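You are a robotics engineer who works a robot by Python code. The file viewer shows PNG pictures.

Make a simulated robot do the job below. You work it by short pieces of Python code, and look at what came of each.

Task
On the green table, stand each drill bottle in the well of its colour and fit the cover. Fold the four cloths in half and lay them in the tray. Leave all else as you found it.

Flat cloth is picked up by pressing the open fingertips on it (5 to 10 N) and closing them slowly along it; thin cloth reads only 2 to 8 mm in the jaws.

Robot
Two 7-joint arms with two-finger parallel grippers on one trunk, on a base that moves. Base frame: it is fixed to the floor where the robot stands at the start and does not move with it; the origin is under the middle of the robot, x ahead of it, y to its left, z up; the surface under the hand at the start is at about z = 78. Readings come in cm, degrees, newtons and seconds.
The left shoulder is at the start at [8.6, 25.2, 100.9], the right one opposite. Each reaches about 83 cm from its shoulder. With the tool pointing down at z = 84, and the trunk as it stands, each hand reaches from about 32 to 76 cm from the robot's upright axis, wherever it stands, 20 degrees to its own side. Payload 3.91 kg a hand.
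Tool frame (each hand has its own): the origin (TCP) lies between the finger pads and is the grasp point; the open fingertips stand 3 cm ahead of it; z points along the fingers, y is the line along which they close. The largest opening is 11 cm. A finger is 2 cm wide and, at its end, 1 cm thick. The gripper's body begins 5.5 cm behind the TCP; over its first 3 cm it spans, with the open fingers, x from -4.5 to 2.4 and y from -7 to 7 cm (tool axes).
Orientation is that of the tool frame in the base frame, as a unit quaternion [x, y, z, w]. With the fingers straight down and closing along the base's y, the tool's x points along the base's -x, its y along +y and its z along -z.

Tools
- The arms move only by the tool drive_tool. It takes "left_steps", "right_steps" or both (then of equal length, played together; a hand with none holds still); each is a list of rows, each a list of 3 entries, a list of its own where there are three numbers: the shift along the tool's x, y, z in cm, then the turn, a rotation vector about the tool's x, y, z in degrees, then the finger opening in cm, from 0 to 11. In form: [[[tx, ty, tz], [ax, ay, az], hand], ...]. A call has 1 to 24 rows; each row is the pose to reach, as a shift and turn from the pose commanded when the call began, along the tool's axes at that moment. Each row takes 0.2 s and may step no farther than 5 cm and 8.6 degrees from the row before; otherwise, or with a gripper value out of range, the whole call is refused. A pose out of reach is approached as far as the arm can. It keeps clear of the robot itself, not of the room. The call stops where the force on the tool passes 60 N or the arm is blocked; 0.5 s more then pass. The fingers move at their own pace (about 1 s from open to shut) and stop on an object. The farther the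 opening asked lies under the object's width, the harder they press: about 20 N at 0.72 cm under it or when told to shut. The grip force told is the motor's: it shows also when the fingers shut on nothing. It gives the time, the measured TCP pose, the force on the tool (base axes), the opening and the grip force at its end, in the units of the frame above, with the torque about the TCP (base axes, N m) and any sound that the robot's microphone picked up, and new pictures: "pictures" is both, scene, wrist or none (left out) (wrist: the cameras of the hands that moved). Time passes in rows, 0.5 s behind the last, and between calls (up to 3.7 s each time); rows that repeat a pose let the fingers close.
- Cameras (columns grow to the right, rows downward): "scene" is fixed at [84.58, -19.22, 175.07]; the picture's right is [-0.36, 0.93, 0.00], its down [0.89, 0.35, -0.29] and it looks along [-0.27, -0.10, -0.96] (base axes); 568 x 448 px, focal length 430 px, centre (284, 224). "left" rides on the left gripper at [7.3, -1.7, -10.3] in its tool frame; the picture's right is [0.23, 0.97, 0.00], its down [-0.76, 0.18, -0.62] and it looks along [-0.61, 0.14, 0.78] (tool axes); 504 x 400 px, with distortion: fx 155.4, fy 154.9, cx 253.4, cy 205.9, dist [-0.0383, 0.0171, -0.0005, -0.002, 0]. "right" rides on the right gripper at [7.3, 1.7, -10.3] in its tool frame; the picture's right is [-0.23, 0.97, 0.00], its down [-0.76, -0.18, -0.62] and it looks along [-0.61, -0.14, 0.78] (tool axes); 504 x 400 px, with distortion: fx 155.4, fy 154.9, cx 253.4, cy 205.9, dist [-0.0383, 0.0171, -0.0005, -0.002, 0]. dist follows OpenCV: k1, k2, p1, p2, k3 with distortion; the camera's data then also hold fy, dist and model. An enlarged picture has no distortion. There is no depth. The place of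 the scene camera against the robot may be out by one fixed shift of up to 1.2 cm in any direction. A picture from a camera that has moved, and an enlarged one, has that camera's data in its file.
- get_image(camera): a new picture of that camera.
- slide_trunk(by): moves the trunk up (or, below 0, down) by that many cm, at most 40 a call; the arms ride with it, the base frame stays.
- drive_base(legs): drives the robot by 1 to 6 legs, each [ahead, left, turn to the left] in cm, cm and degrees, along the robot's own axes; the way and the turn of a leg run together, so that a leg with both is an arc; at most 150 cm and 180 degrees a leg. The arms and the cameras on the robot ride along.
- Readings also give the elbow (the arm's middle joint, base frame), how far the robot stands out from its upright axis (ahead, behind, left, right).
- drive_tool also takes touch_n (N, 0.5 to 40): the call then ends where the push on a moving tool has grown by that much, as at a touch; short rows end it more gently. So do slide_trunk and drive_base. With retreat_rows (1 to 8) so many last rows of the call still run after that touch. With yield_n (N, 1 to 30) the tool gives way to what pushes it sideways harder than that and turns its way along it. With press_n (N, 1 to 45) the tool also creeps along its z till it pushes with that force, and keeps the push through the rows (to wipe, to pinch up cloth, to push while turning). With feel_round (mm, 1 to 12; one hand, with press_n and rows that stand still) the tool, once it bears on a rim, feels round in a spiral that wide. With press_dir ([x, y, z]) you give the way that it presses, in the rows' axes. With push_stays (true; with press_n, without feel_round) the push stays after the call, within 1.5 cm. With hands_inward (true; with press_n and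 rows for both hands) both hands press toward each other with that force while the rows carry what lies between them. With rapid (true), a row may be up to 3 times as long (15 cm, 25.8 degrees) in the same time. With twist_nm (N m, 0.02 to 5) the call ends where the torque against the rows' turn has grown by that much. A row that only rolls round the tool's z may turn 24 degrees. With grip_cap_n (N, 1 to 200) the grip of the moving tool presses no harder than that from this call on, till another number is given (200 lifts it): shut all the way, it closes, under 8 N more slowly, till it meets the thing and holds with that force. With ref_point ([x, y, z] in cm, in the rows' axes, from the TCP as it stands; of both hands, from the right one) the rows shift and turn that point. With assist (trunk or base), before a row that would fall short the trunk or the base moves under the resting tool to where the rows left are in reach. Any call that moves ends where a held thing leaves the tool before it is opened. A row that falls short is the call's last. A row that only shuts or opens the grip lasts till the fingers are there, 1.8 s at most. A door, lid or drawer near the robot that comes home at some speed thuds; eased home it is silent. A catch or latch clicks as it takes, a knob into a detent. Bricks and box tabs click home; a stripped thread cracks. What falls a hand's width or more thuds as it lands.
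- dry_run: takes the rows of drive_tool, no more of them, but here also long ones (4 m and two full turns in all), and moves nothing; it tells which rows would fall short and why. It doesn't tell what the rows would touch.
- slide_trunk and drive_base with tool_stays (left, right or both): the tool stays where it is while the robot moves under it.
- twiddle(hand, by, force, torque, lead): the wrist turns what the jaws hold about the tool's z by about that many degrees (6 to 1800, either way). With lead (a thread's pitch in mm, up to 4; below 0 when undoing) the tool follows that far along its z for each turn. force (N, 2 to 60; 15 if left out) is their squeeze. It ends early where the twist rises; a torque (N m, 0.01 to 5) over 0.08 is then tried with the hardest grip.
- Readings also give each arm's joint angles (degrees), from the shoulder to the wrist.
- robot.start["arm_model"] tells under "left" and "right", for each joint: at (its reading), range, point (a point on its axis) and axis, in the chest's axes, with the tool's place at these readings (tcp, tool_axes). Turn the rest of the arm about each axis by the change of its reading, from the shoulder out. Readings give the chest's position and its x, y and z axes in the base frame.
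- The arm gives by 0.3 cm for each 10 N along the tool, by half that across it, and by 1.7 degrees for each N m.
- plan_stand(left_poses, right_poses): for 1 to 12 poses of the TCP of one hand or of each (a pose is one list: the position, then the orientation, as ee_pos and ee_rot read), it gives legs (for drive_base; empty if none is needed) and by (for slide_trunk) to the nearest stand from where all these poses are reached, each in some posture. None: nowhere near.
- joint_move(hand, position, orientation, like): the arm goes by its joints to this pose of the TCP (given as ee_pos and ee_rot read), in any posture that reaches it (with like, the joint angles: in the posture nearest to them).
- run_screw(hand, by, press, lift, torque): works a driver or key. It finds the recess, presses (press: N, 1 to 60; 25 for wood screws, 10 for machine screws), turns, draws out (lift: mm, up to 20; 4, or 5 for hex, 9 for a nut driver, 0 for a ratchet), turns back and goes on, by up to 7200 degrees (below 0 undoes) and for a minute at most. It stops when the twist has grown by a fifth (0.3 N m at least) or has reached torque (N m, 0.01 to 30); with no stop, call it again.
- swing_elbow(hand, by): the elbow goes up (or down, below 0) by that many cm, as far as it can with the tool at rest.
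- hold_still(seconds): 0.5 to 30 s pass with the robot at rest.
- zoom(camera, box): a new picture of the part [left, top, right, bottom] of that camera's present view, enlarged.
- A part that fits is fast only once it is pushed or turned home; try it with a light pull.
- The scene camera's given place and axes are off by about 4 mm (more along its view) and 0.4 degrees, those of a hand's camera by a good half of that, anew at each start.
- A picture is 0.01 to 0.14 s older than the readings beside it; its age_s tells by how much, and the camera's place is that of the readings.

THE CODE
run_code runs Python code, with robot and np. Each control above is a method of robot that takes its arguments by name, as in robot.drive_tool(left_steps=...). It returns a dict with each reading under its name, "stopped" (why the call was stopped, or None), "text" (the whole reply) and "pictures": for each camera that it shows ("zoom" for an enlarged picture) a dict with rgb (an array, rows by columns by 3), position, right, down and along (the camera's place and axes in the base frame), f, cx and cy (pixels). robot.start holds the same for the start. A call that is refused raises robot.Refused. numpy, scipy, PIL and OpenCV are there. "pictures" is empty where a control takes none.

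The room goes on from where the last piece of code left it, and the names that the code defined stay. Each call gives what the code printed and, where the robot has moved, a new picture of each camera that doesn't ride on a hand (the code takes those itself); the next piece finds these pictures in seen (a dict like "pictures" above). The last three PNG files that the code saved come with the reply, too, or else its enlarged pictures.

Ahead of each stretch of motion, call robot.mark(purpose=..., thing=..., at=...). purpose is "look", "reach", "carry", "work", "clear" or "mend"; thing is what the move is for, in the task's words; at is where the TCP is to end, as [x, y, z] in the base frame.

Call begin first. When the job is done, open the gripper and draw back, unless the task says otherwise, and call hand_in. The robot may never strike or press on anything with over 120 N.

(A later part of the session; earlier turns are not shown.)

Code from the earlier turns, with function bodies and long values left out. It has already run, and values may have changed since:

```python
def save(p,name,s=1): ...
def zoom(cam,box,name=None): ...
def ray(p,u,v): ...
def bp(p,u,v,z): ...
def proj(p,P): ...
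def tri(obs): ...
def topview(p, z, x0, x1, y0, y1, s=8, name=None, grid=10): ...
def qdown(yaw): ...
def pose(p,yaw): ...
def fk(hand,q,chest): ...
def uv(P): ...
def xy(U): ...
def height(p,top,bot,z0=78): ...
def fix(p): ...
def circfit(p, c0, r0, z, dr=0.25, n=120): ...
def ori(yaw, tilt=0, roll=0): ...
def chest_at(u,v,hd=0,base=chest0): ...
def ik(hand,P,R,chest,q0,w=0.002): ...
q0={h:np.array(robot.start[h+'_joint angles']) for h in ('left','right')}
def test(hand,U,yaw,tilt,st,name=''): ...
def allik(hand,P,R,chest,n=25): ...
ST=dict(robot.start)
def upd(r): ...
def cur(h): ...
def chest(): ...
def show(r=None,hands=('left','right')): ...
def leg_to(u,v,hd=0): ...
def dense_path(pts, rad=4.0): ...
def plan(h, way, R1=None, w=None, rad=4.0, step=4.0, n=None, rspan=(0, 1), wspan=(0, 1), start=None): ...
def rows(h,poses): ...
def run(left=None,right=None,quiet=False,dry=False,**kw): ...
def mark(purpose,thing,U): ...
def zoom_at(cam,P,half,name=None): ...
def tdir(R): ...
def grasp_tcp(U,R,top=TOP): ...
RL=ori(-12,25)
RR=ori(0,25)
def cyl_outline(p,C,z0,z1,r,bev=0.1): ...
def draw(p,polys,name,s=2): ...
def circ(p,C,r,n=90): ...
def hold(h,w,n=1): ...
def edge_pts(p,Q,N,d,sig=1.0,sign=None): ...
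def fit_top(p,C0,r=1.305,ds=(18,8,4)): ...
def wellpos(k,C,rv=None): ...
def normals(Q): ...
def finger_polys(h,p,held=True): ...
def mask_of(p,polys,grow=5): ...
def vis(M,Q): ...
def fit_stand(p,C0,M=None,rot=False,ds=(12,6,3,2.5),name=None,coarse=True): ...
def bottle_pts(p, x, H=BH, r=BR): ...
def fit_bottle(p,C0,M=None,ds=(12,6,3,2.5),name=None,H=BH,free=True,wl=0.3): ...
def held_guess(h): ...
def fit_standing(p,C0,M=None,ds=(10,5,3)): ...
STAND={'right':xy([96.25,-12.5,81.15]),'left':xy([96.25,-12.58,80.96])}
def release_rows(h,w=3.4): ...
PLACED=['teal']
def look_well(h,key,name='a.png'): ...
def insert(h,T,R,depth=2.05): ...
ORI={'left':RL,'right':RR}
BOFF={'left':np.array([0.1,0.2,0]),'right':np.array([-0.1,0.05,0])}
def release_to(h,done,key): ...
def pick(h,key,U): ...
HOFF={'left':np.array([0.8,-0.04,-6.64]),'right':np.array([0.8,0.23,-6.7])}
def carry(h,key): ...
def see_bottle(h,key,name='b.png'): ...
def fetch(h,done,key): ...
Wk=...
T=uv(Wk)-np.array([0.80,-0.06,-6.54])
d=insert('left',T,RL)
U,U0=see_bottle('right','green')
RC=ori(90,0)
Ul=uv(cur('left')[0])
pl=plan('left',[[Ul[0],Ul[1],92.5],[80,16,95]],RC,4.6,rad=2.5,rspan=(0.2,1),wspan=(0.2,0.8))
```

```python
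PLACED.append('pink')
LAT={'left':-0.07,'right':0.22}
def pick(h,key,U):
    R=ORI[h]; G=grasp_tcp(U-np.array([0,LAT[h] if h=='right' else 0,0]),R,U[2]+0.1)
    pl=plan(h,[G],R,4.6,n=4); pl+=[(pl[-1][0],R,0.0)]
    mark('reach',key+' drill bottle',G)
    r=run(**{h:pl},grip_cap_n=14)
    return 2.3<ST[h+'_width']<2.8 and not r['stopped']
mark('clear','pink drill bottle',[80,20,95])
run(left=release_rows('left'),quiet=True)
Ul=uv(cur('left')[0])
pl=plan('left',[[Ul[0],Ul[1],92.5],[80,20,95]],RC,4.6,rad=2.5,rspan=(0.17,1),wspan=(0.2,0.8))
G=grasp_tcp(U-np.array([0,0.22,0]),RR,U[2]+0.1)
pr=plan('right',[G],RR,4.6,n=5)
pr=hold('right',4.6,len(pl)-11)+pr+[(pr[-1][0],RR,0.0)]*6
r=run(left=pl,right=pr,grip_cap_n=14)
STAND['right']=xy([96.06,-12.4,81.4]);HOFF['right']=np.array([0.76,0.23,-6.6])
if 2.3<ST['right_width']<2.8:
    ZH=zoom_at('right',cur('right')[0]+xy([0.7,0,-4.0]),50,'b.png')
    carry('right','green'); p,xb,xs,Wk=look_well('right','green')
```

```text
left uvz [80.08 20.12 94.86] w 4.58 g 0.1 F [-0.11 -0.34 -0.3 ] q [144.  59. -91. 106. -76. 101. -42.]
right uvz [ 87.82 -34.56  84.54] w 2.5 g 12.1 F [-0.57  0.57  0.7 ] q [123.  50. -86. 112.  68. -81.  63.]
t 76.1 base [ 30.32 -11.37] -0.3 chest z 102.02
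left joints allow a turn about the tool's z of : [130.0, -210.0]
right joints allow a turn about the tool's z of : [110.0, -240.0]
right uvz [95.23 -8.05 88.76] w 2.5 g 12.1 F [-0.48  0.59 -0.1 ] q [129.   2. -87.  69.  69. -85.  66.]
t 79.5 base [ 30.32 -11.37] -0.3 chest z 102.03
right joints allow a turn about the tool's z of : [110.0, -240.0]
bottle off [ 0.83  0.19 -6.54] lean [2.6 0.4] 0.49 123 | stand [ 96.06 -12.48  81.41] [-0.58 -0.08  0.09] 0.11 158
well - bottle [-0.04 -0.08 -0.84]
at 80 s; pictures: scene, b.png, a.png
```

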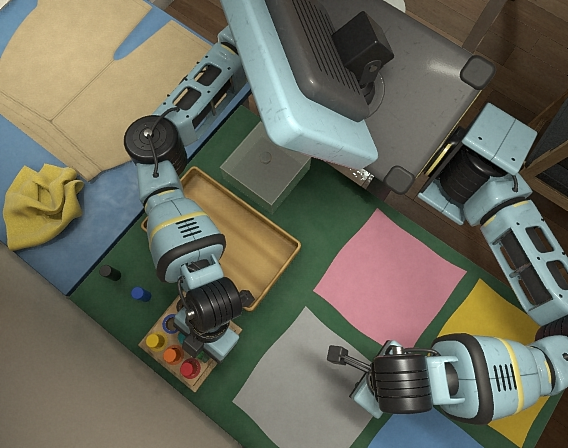

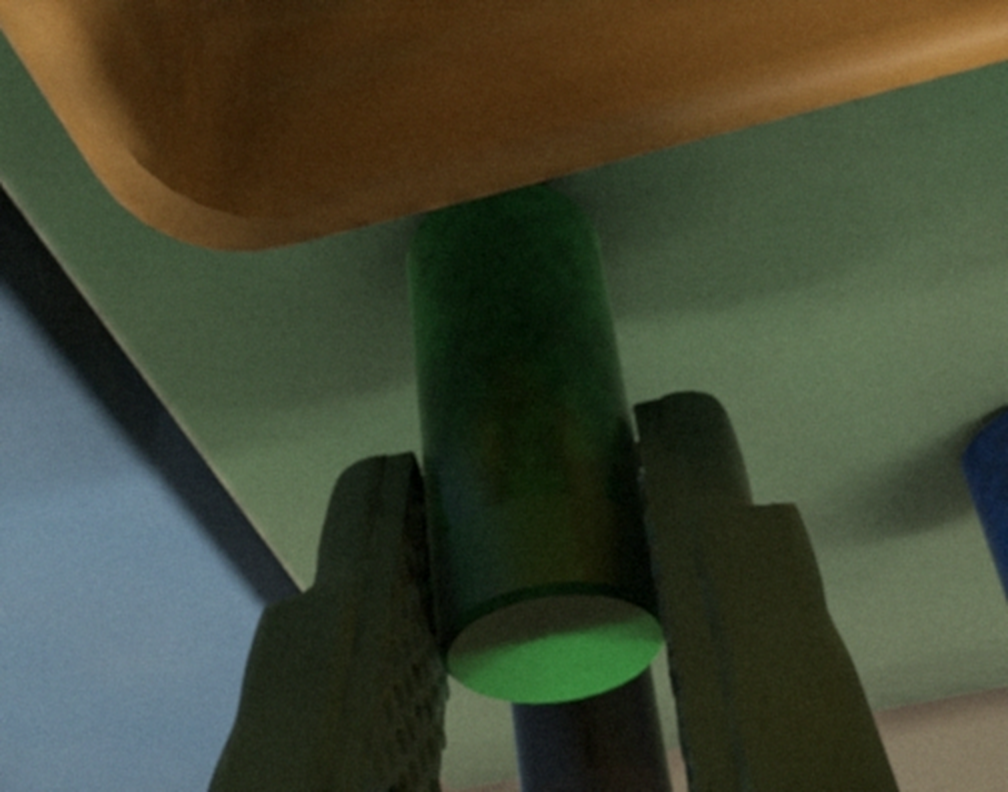

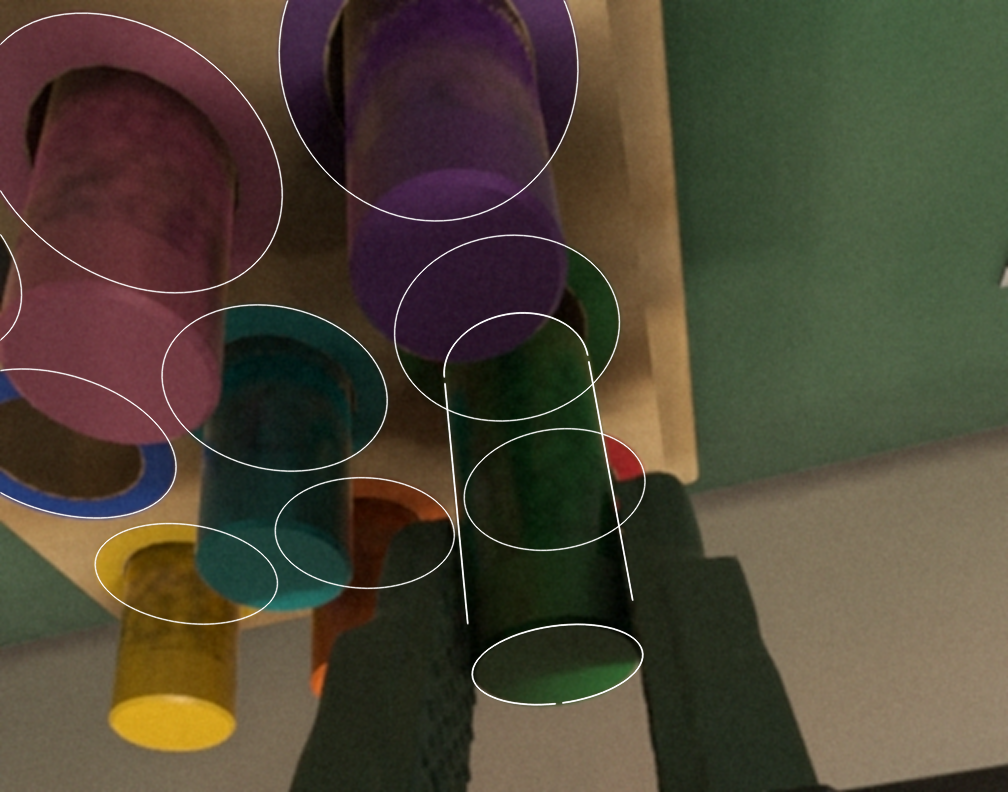

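```python
T=uv(Wk)-np.array([0.76,0.22,-6.54])
d=insert('right',T,RR)
p2=zoom_at('right',cur('right')[0]+xy([0.7,0,-4.0]),50,'c.png')
if d>1.6:
    PLACED.append('green'); BOFF['right']=np.array([0,0.3,0]); STAND['right']=xy([96.06,-12.35,81.4])
    p,xb,xs,Wk=fetch('right','green','blue')
```

```text
depth 2.08 at [95.26 -8.22 85.83] F [-0.47  0.18  3.3 ]
right uvz [ 93.73 -26.38  89.57] w 4.49 g 0.1 F [-0.26  0.55  0.1 ] q [128.  32. -85.  94.  71. -84.  61.]
t 84.8 base [ 30.32 -11.37] -0.3 chest z 102.1
right joints allow a turn about the tool's z of : [130.0, -230.0]
outer [ 95.47 -26.28  84.04] inner [ 94.54 -26.17  84.8 ] at z [ 95.3  -26.26  84.2 ]
blue seen [ 95.47 -26.28  84.04] expected [ 95.43 -26.36  84.2 ] 0.49 20.1
right uvz [ 94.73 -26.53  84.4 ] w 2.52 g 13.0 F [-0.49  0.28  0.3 ] q [125.  32. -88.  92.  68. -80.  61.]
t 86.9 base [ 30.32 -11.37] -0.3 chest z 101.98
right joints allow a turn about the tool's z of : [170.0, -230.0]
right uvz [ 95.33 -17.05  88.92] w 2.5 g 13.1 F [-0.26  0.55  0.1 ] q [129.  17. -87.  82.  71. -84.  65.]
t 88.9 base [ 30.32 -11.37] -0.3 chest z 102.05
right joints allow a turn about the tool's z of : [110.0, -240.0]
bottle off [ 0.83  0.27 -6.33] lean [ 2.23 -0.13] 0.48 134 | stand [ 96.04 -12.36  81.34] [-0.38  0.12  0.18] 0.44 165
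well - bottle [-0.08 -0.11 -1.21]
at 89 s; pictures: scene, c.png, b.png, a.png
```

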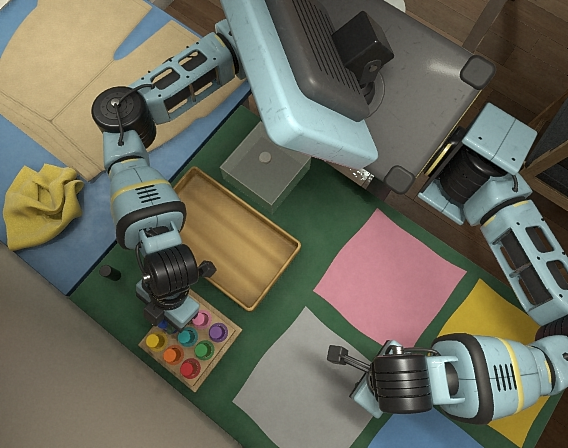

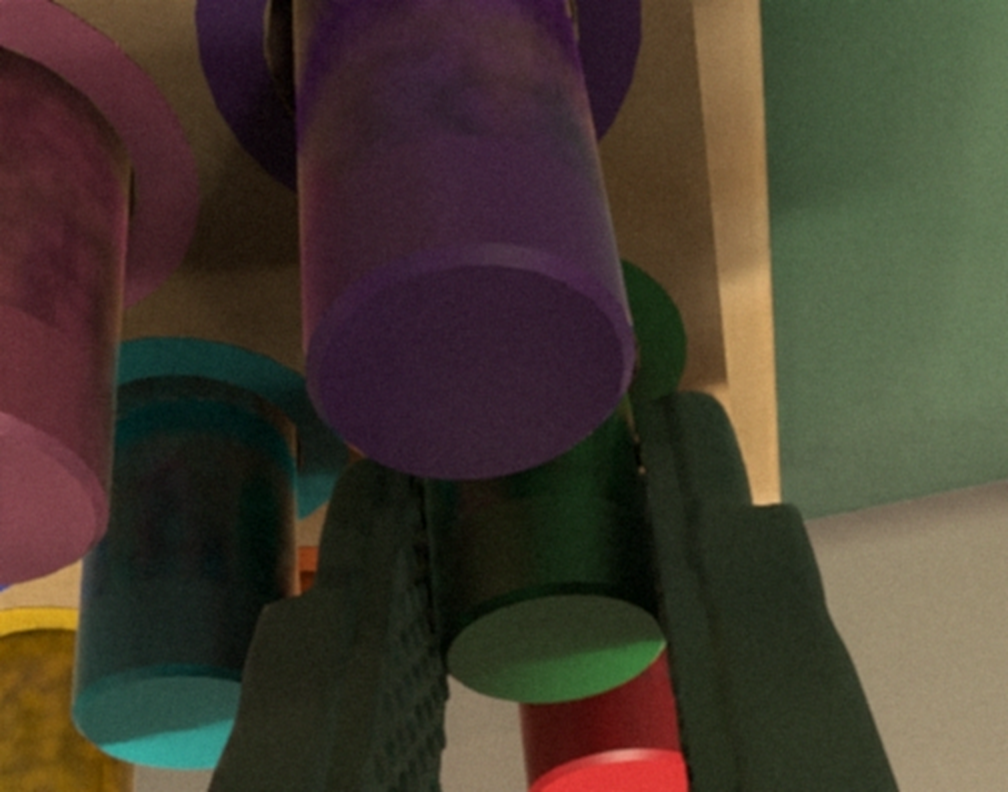

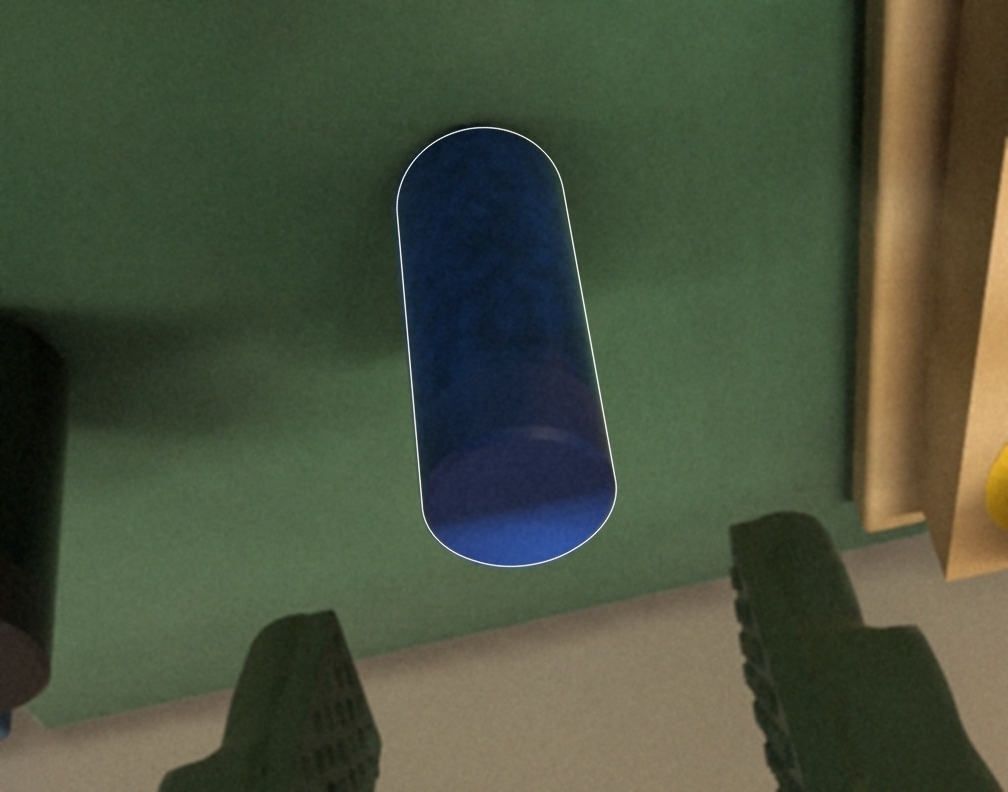

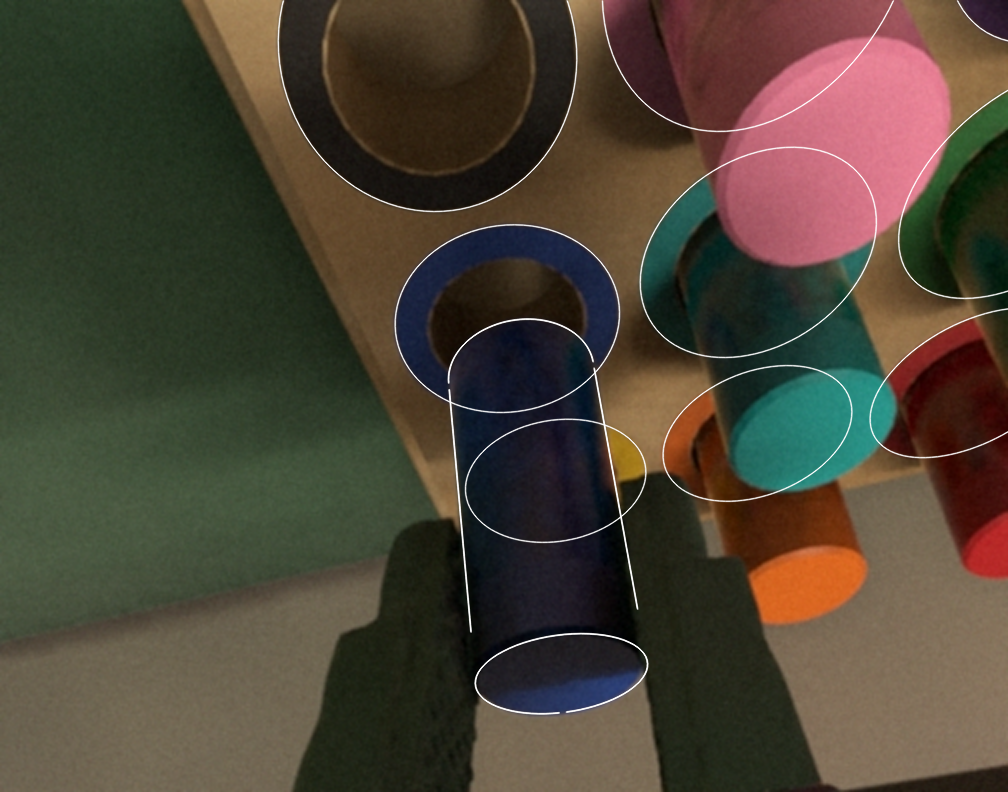

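```python
T=uv(Wk)-np.array([0.76,0.25,-6.35])
d=insert('right',T,RR)
p2=zoom_at('right',cur('right')[0]+xy([0.7,0,-4.0]),50,'c.png')
if d>1.6:
    PLACED.append('blue'); BOFF['right']=np.array([0,0.3,0]); STAND['right']=xy([96.06,-12.38,81.35]);HOFF['right']=np.array([0.76,0.25,-6.45])
    res=fetch('right','blue','black')
    if res: p,xb,xs,Wk=res
```

```text
depth 2.1 at [ 95.34 -17.19  85.62] F [-0.44  0.08  4.1 ]
right uvz [ 94.22 -35.16  89.39] w 4.51 g 0.0 F [-0.26  0.55  0.2 ] q [128.  43. -85.  95.  73. -82.  52.]
t 94.9 base [ 30.32 -11.37] -0.3 chest z 102.02
right joints allow a turn about the tool's z of : [120.0, -220.0]
outer [ 96.19 -34.84  83.95] inner [ 95.25 -34.73  84.7 ] at z [ 95.92 -34.81  84.2 ]
black seen [ 96.19 -34.84  83.95] expected [ 96.07 -35.15  84.2 ] 0.46 21.2
right uvz [ 95.52 -35.02  84.4 ] w 2.52 g 13.0 F [-0.42  0.4   0.4 ] q [123.  42. -86.  92.  69. -77.  52.]
t 97.2 base [ 30.32 -11.37] -0.3 chest z 102.02
right joints allow a turn about the tool's z of : [190.0, -220.0]
right uvz [ 90.84 -17.18  88.68] w 2.52 g 12.8 F [-0.4  0.3  0. ] q [129.  21. -87.  94.  70. -87.  72.]
t 100.0 base [ 30.32 -11.37] -0.3 chest z 102.17
right joints allow a turn about the tool's z of : [120.0, -240.0]
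bottle off [ 0.66  0.21 -6.37] lean [2.52 0.02] 0.53 134 | stand [ 96.1  -12.38  81.29] [-0.21  0.22  0.37] 0.08 146
well - bottle [ 0.12 -0.   -0.99]
at 100 s; pictures: scene, c.png, b.png, a.png
```

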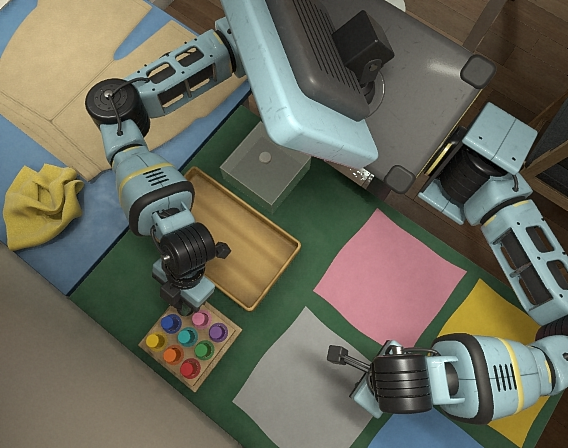

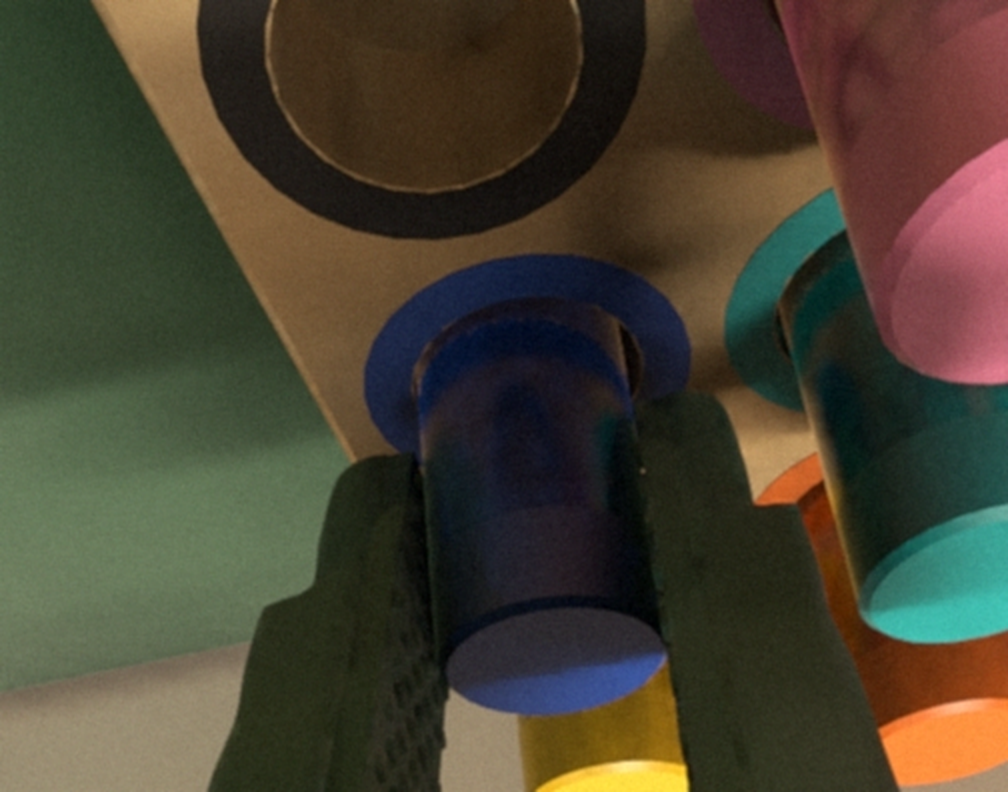

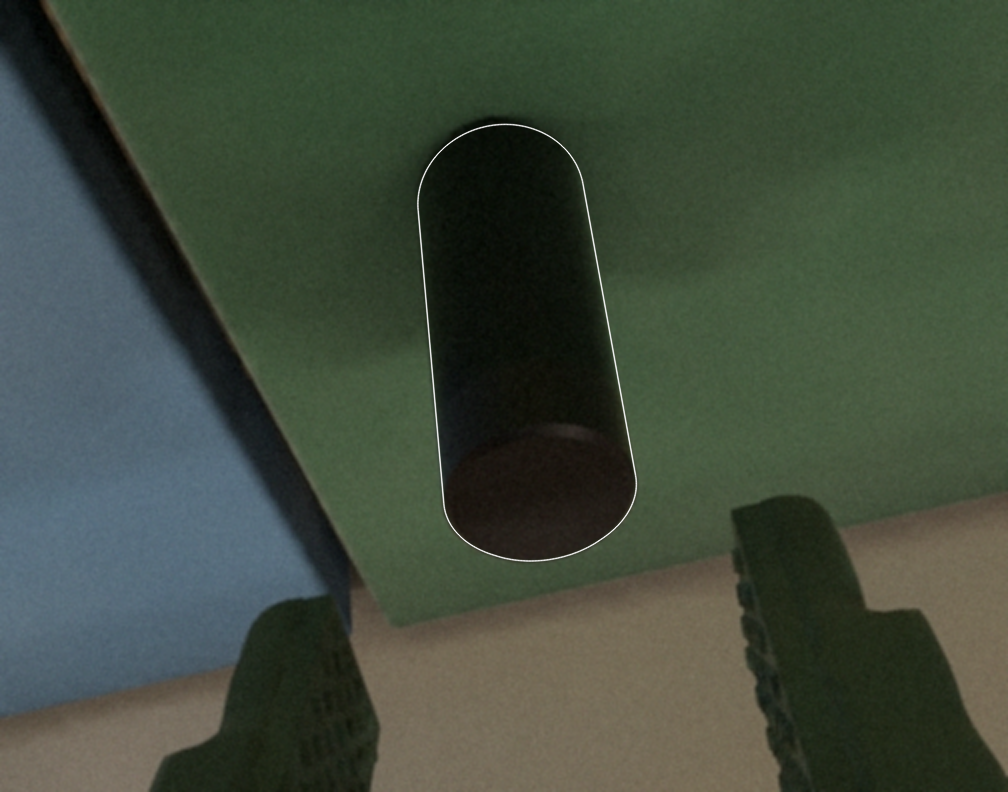

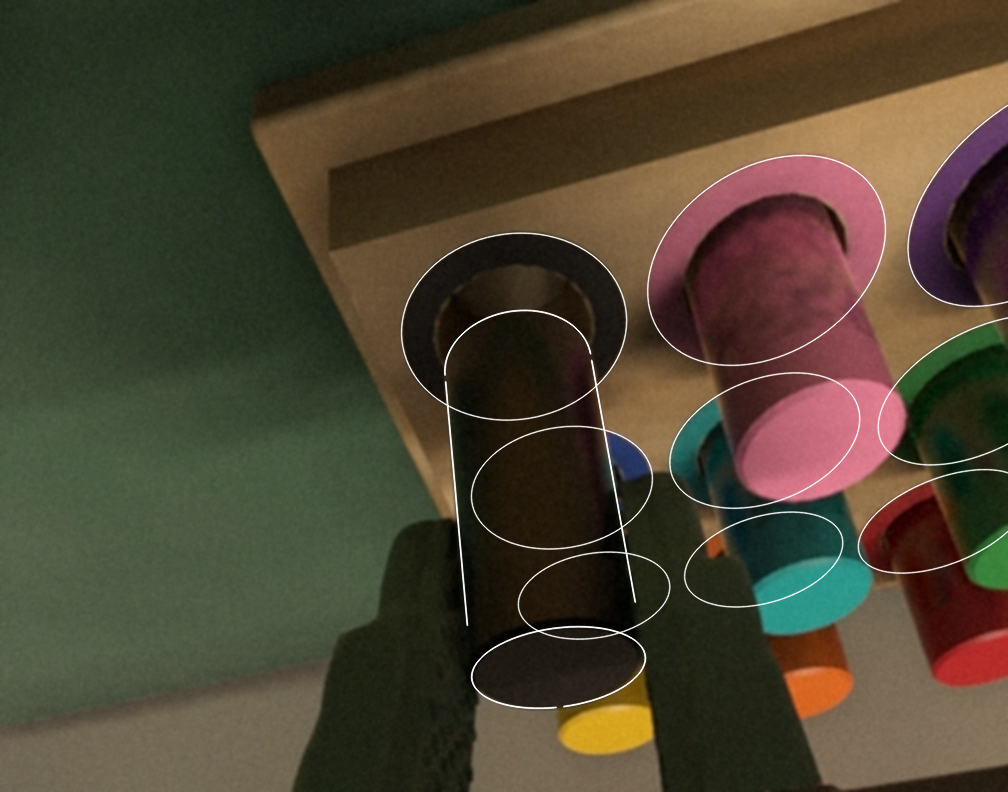

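```python
T=uv(Wk)-np.array([0.62,0.21,-6.37])
d=insert('right',T,RR)
p2=zoom_at('right',cur('right')[0]+xy([0.7,0,-4.0]),50,'c.png')
ZK=zoom_at('scene',xy([55.6,-23.2,84]),42,'a.png')
q0['right']=np.array(ST['right_joint angles'])
for st in [(14,-11),(10,-8),(14,0)]:
    for t in (0,15,25): test('right',[55.5-2*np.sin(np.radians(t)),-23.2,88],0,t,st,'cov%s'%(st,))
for st in [(30,-11),(28,0),(27,5)]:
    for t in (0,15,25): test('right',[96.1-2*np.sin(np.radians(t)),-12.6,89],0,t,st,'covw%s'%(st,));test('right',[96.1-2*np.sin(np.radians(t)),-12.6,97],0,t,st,'covw%s'%(st,))
```

```text
STOPPED: stopped in row 12 (right hand): the force on the tool changed by as much as was asked; the commanded pose now lies on the row's line, as far along as the tool got
right uvz [ 91.02 -17.19  85.62] w 2.52 g 12.7 F [-0.23  0.45  0.8 ] q [126.  21. -88.  94.  67. -85.  73.]
t 103.2 base [ 30.32 -11.37] -0.3 chest z 102.17
right joints allow a turn about the tool's z of : [130.0, -250.0]
stopped in row 12 (right hand) : the force on the tool changed by as much as was asked; the commanded pose now lies on the row's line, as far along as the tool got
depth 2.07 at [ 91.02 -17.19  85.62] F [-0.23  0.45  0.8 ]
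right cov(14, -11) [ 55.5 -23.2  88. ] 0 0 q [129.  36. -83. 123.  98. -96.  87.] err 0.00 elbow [ 51. -54. 103.] d 36
right cov(14, -11) [ 55.  -23.2  88. ] 0 15 q [131.  37. -84. 134.  84. -95.  96.] err 0.00 elbow [ 51. -54. 104.] d 31
right cov(14, -11) [ 54.7 -23.2  88. ] 0 25 q [130.  37. -85. 140.  74. -98. 101.] err 0.00 elbow [ 51. -54. 104.] d 28
right cov(10, -8) [ 55.5 -23.2  88. ] 0 0 q [128.  40. -83. 117.  96. -97.  77.] err 0.00 elbow [ 46. -52. 103.] d 39
right cov(10, -8) [ 55.  -23.2  88. ] 0 15 q [129.  43. -84. 128.  83. -94.  85.] err 0.00 elbow [ 45. -53. 103.] d 33
right cov(10, -8) [ 54.7 -23.2  88. ] 0 25 q [129.  43. -85. 135.  72. -94.  90.] err 0.00 elbow [ 45. -54. 103.] d 30
right cov(14, 0) [ 55.5 -23.2  88. ] 0 0 q [129.  56. -83. 128.  98. -97.  72.] err 0.00 elbow [ 43. -51. 103.] d 33
right cov(14, 0) [ 55.  -23.2  88. ] 0 15 q [130.  60. -83. 139.  85. -93.  78.] err 0.00 elbow [ 42. -53. 103.] d 28
right cov(14, 0) [ 54.7 -23.2  88. ] 0 25 q [138.  61. -92. 142.  80. -87.  81.] err 1.46 elbow [ 41. -53. 105.] d 27
right covw(30, -11) [ 96.1 -12.6  89. ] 0 0 q [129.  -5. -79.  37.  83. -99.  42.] err 0.00 elbow [ 71. -31. 103.] d 63
right covw(30, -11) [ 96.1 -12.6  97. ] 0 0 q [ 137.  -11.  -76.   23.   83. -105.   34.] err 0.01 elbow [ 70. -27. 108.] d 64
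right covw(30, -11) [ 95.6 -12.6  89. ] 0 15 q [129.   6. -83.  64.  77. -90.  57.] err 0.00 elbow [ 72. -37. 103.] d 58
right covw(30, -11) [ 95.6 -12.6  97. ] 0 15 q [135.   4. -80.  58.  81. -96.  53.] err 0.00 elbow [ 71. -35. 107.] d 59
right covw(30, -11) [ 95.3 -12.6  89. ] 0 25 q [129.  10. -86.  75.  70. -85.  65.] err 0.00 elbow [ 72. -39. 103.] d 54
right covw(30, -11) [ 95.3 -12.6  97. ] 0 25 q [136.   8. -82.  71.  75. -90.  61.] err 0.00 elbow [ 71. -38. 107.] d 56
right covw(28, 0) [ 96.1 -12.6  89. ] 0 0 q [ 128.   10.  -80.   46.   84. -100.   36.] err 0.00 elbow [ 70. -28. 103.] d 61
right covw(28, 0) [ 96.1 -12.6  97. ] 0 0 q [ 136.    6.  -77.   37.   85. -106.   32.] err 0.00 elbow [ 69. -26. 108.] d 63
right covw(28, 0) [ 95.6 -12.6  89. ] 0 15 q [128.  20. -83.  70.  78. -89.  49.] err 0.00 elbow [ 69. -34. 103.] d 56
right covw(28, 0) [ 95.6 -12.6  97. ] 0 15 q [135.  18. -80.  64.  82. -96.  46.] err 0.00 elbow [ 69. -33. 107.] d 57
right covw(28, 0) [ 95.3 -12.6  89. ] 0 25 q [128.  25. -86.  81.  71. -82.  57.] err 0.00 elbow [ 68. -37. 103.] d 52
right covw(28, 0) [ 95.3 -12.6  97. ] 0 25 q [135.  23. -82.  77.  76. -89.  53.] err 0.00 elbow [ 68. -35. 107.] d 54
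right covw(27, 5) [ 96.1 -12.6  89. ] 0 0 q [ 128.   14.  -80.   45.   84. -100.   31.] err 0.00 elbow [ 69. -26. 103.] d 61
right covw(27, 5) [ 96.1 -12.6  97. ] 0 0 q [ 136.   10.  -78.   35.   84. -106.   26.] err 0.00 elbow [ 68. -23. 108.] d 63
right covw(27, 5) [ 95.6 -12.6  89. ] 0 15 q [128.  25. -83.  70.  79. -88.  44.] err 0.00 elbow [ 67. -32. 103.] d 56
right covw(27, 5) [ 95.6 -12.6  97. ] 0 15 q [135.  23. -80.  64.  82. -95.  41.] err 0.00 elbow [ 67. -30. 107.] d 57
right covw(27, 5) [ 95.3 -12.6  89. ] 0 25 q [128.  30. -85.  81.  72. -81.  52.] err 0.00 elbow [ 66. -34. 103.] d 52
right covw(27, 5) [ 95.3 -12.6  97. ] 0 25 q [134.  28. -81.  77.  76. -88.  48.] err 0.00 elbow [ 66. -33. 106.] d 54
at 103 s; pictures: scene, c.png, a.png
```

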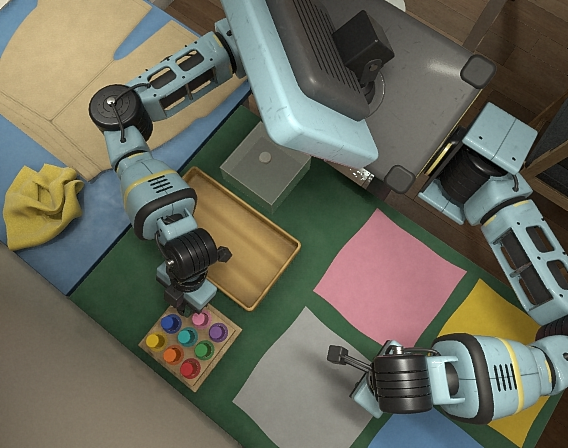

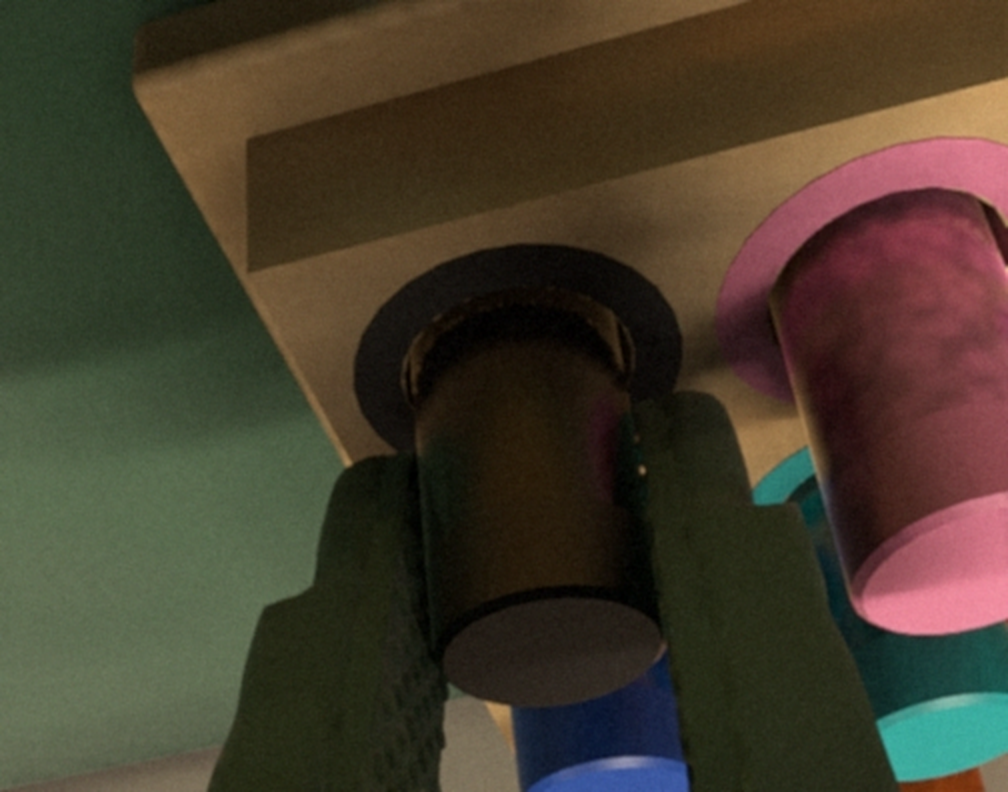

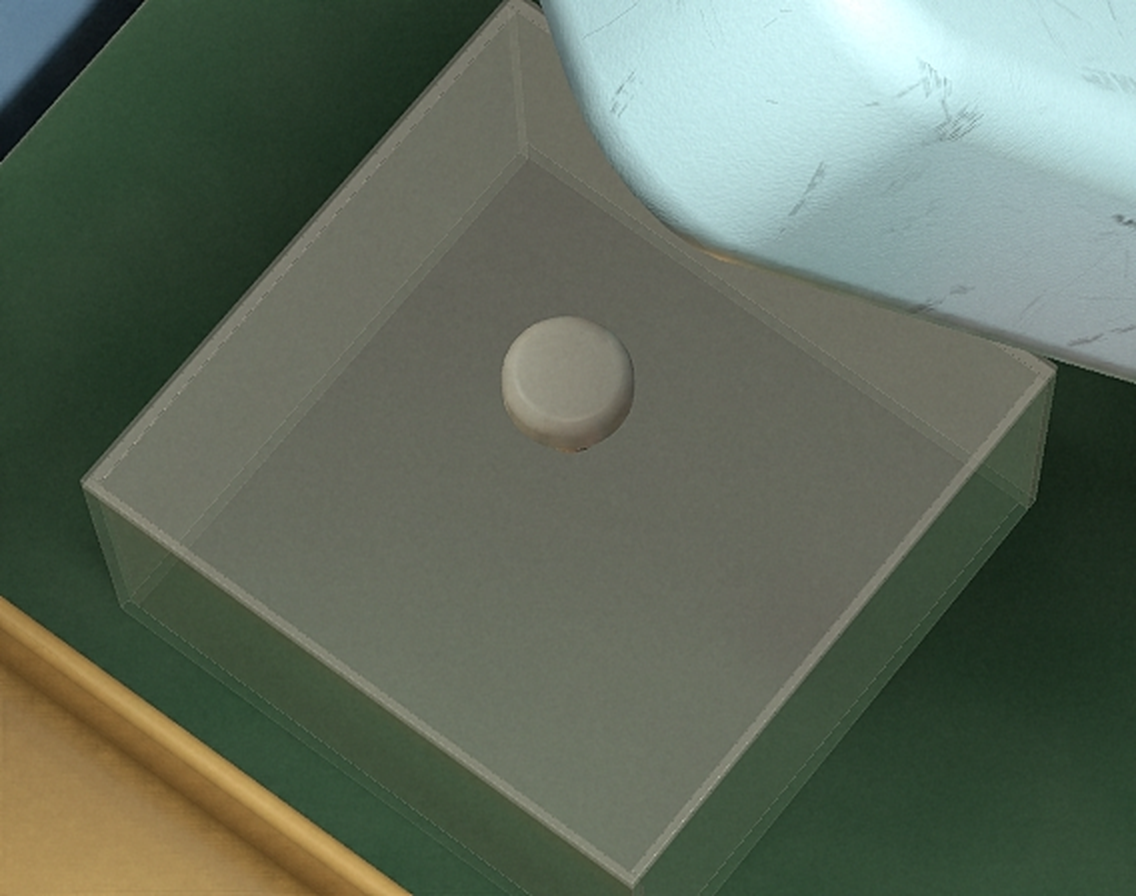

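```python
PLACED.append('black')
RK=ori(0,12)
mark('clear','black drill bottle',uv(cur('right')[0])+[0,0,6])
run(right=release_rows('right'),quiet=True)
U=uv(cur('right')[0])
pr=plan('right',[[U[0],U[1],93.5],[54.0+18,-23.3,94]],RK,5.0,rad=3,rspan=(0.2,1),wspan=(0.25,0.8),step=3.5)
r=run(right=pr,dry=True)
if 'every row' in r['text']:
    mark('reach','cover',[55,-23.3,88.5])
    run(right=pr)
    ZS=zoom_at('scene',xy([96,-12.6,82]),48,'a.png')
    r=upd(robot.drive_base(legs=[[-18,0,0]]));show(r)
    ZV=zoom_at('right',xy([54.5,-23.2,84]),100,'b.png')
```

```text
every row is in reach
right uvz [ 71.92 -23.45  93.91] w 5.08 g 0.0 F [0.14 0.25 0.2 ] q [ 133.   36.  -75.  127.   95. -102.   91.]
t 106.2 base [ 30.32 -11.37] -0.3 chest z 102.26
right joints allow a turn about the tool's z of : [80.0, -260.0]
left uvz [62.05 20.18 94.88] w 4.58 g 0.0 F [-0.1  -0.03 -0.4 ] q [143.  59. -91. 106. -77. 101. -42.]
right uvz [ 53.9  -23.39  93.97] w 5.08 g 0.1 F [-0.22  0.04  0.2 ] q [ 133.   36.  -75.  127.   94. -102.   91.]
t 108.0 base [ 12.3  -11.29] -0.3 chest z 102.26
at 108 s; pictures: scene, a.png, b.png
```

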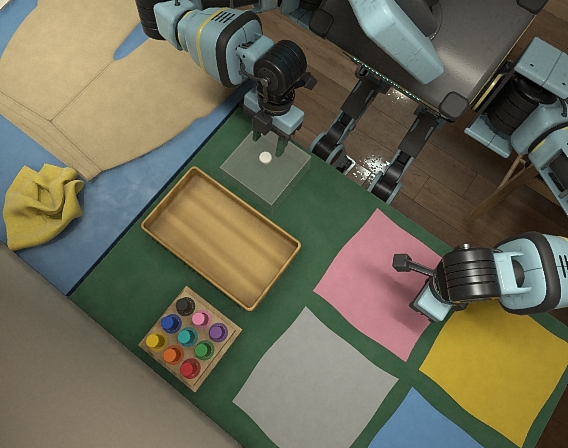

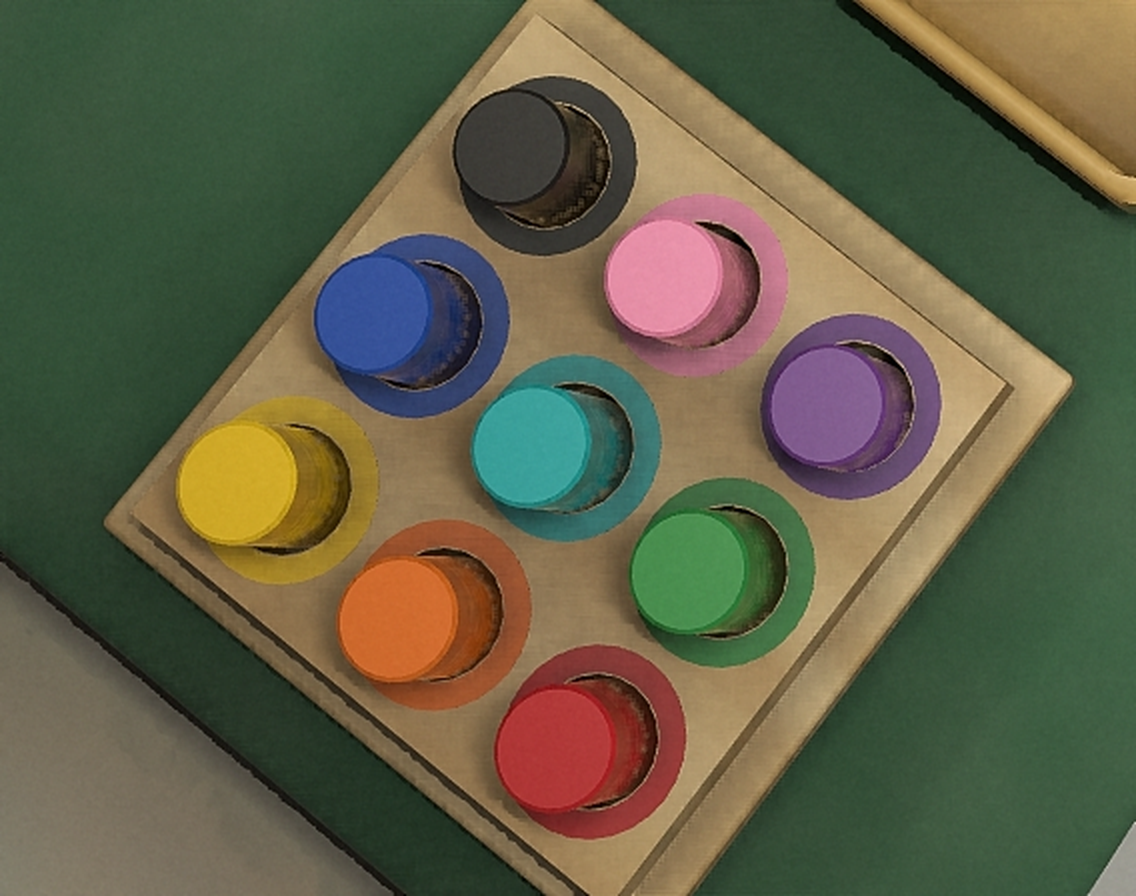

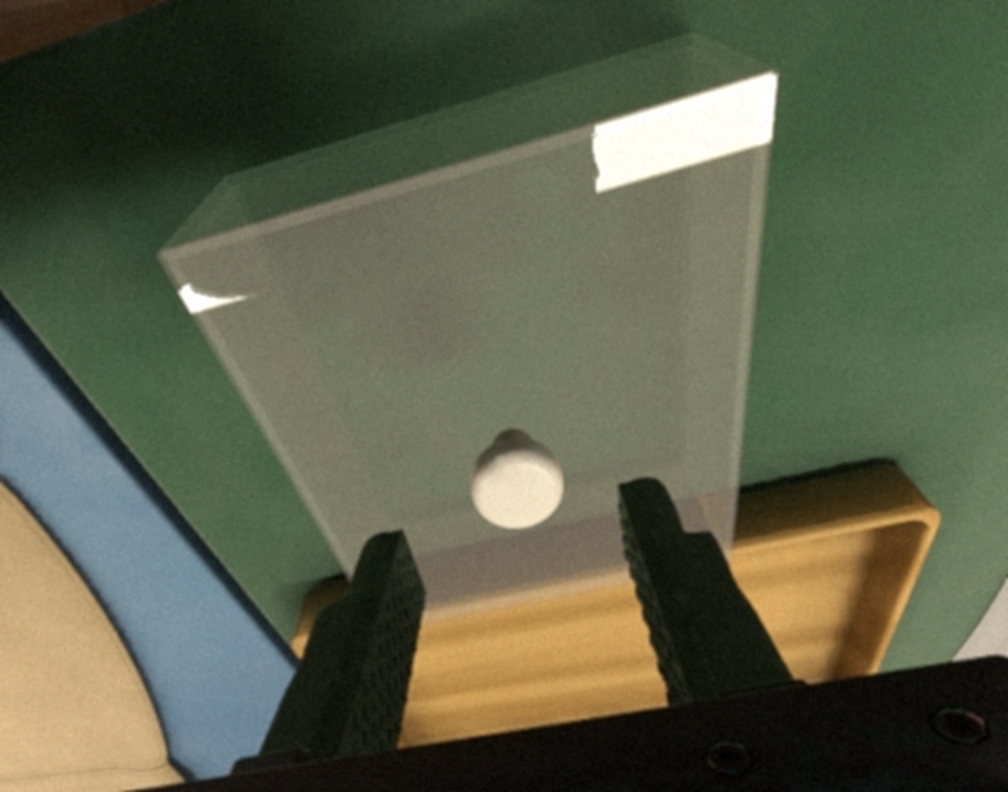

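```python
for z in (84.7,85.0,85.3):
    A=uv(bp(ZV,157.5/2,254/2,z));B=uv(bp(ZV,777.5/2,71/2,z)); d=B-A
    n=np.array([d[1],-d[0],0])/np.linalg.norm(d)
    print(z,A,B,np.linalg.norm(d),'yaw',np.degrees(np.arctan2(-d[0],d[1])),'centre',(A+B)/2+7.5*n)
for z in (86.8,87.2,87.6):
    print(uv(bp(ZV,517/2,486/2,z)),np.linalg.norm(bp(ZV,471/2,488/2,z)-bp(ZV,564/2,482/2,z)), 'top flat',uv(bp(ZV,517/2,493/2,z)))
print(uv(bp(ZV,226/2,177/2,78.3)),uv(bp(ZV,697/2,34/2,78.3)))
for n,c in [('FL',(633,888)),('FR',(81,483)),('NL',(1057,368))]: print(n,uv(bp(ZK,c[0]/2,c[1]/2,84.7)))
print('inner',uv(bp(ZK,97/2,481/2,84.7)),uv(bp(ZK,632/2,873/2,84.7)))
print('knob top',[uv(bp(ZK,568/2,371/2,z)) for z in (86.8,87.2,87.6)])
ZV2=zoom_at('right',xy([55.4,-23.2,86.5]),30,'a.png')
```

```text
84.7 [ 48.15 -30.78  84.7 ] [ 48.16 -15.53  84.7 ] 15.249419252755986 yaw -0.043311206735051795 centre [ 55.66 -23.16  84.7 ]
85.0 [ 48.09 -30.63  85.  ] [ 48.1  -15.64  85.  ] 14.992695022911615 yaw -0.04331120673506842 centre [ 55.6  -23.14  85.  ]
85.3 [ 48.03 -30.48  85.3 ] [ 48.04 -15.74  85.3 ] 14.735970793067235 yaw -0.04331120673508565 centre [ 55.54 -23.12  85.3 ]
[ 55.86 -23.14  86.8 ] 2.908522242685487 top flat [ 56.11 -23.19  86.8 ]
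[ 55.57 -23.1   87.2 ] 2.834514043126056 top flat [ 55.82 -23.15  87.2 ]
[ 55.28 -23.06  87.6 ] 2.760505843566632 top flat [ 55.53 -23.11  87.6 ]
[ 48.03 -30.55  78.3 ] [ 48.1  -15.71  78.3 ]
FL [ 63.03 -15.72  84.7 ]
FR [ 62.89 -30.81  84.7 ]
NL [ 48.03 -15.65  84.7 ]
inner [ 62.65 -30.57  84.7 ] [ 62.78 -15.94  84.7 ]
knob top [array([ 55.22, -23.39,  86.8 ]), array([ 55.36, -23.26,  87.2 ]), array([ 55.5 , -23.13,  87.6 ])]
at 108 s; pictures: a.png
```

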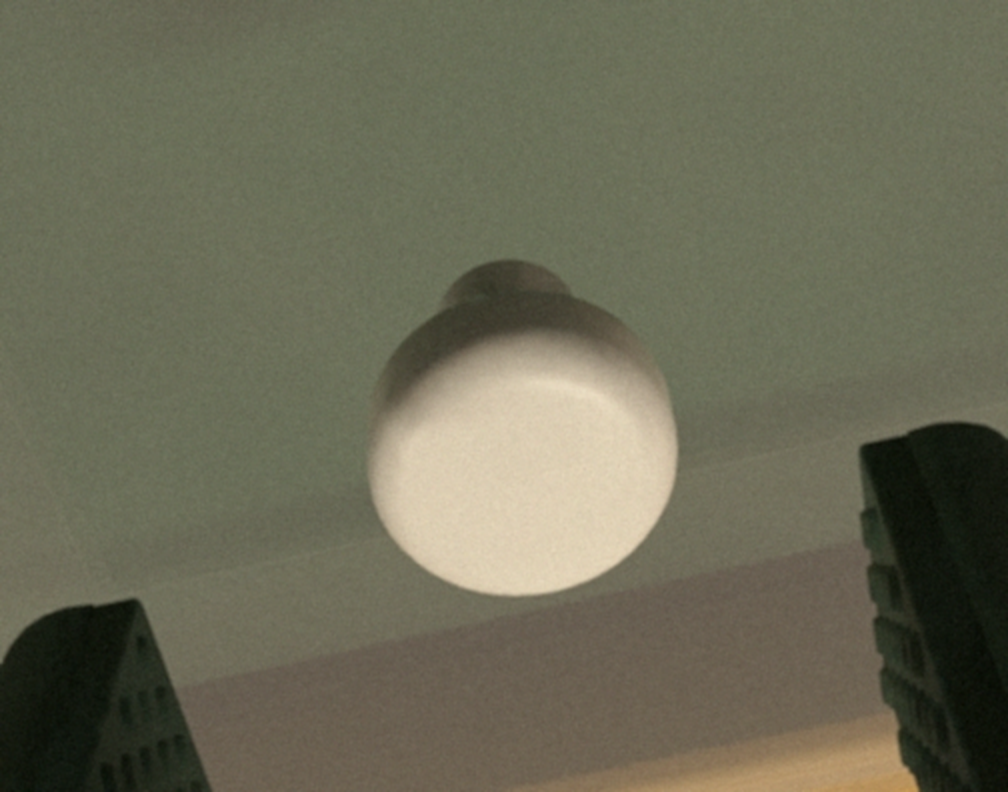

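```python
G=np.array([55.58,-23.13-0.22,86.9])-1.7*tdir(RK)
pl=plan('right',[G+[-0.2,0,2.5],G],RK,5.0,n=5,rad=1.5); pl+=[(pl[-1][0],RK,0.0)]
mark('reach','cover',G)
r=run(right=pl,grip_cap_n=25)
ZC0=zoom_at('right',xy([53,-23.2,83]),115,'a.png'); PC0=cur('right')
if 2.3<ST['right_width']<3.1:
    mark('carry','cover',[78,-23.3,97.5])
    pr=plan('right',[G+[0,0,9.2],[78,-24,98]],RK,0.0,rad=4,step=3.0)
    r=run(right=pr)
    ZC1=zoom_at('right',cur('right')[0]+xy([53,-23.2,83])-PC0[0],115,'b.png')
```

```text
right uvz [ 55.18 -23.32  88.58] w 2.71 g 20.0 F [-0.32  0.02  0.4 ] q [127.  36. -80. 128.  86. -98.  90.]
t 110.1 base [ 12.26 -11.29] -0.3 chest z 102.25
right joints allow a turn about the tool's z of : [80.0, -260.0]
right uvz [ 78.1  -24.    97.94] w 2.71 g 19.7 F [-0.18  0.26 -2.  ] q [137.  19. -82.  66.  87. -97.  47.]
t 113.4 base [ 12.26 -11.29] -0.3 chest z 102.35
right joints allow a turn about the tool's z of : [120.0, -210.0]
at 113 s; pictures: scene, a.png, b.png
```

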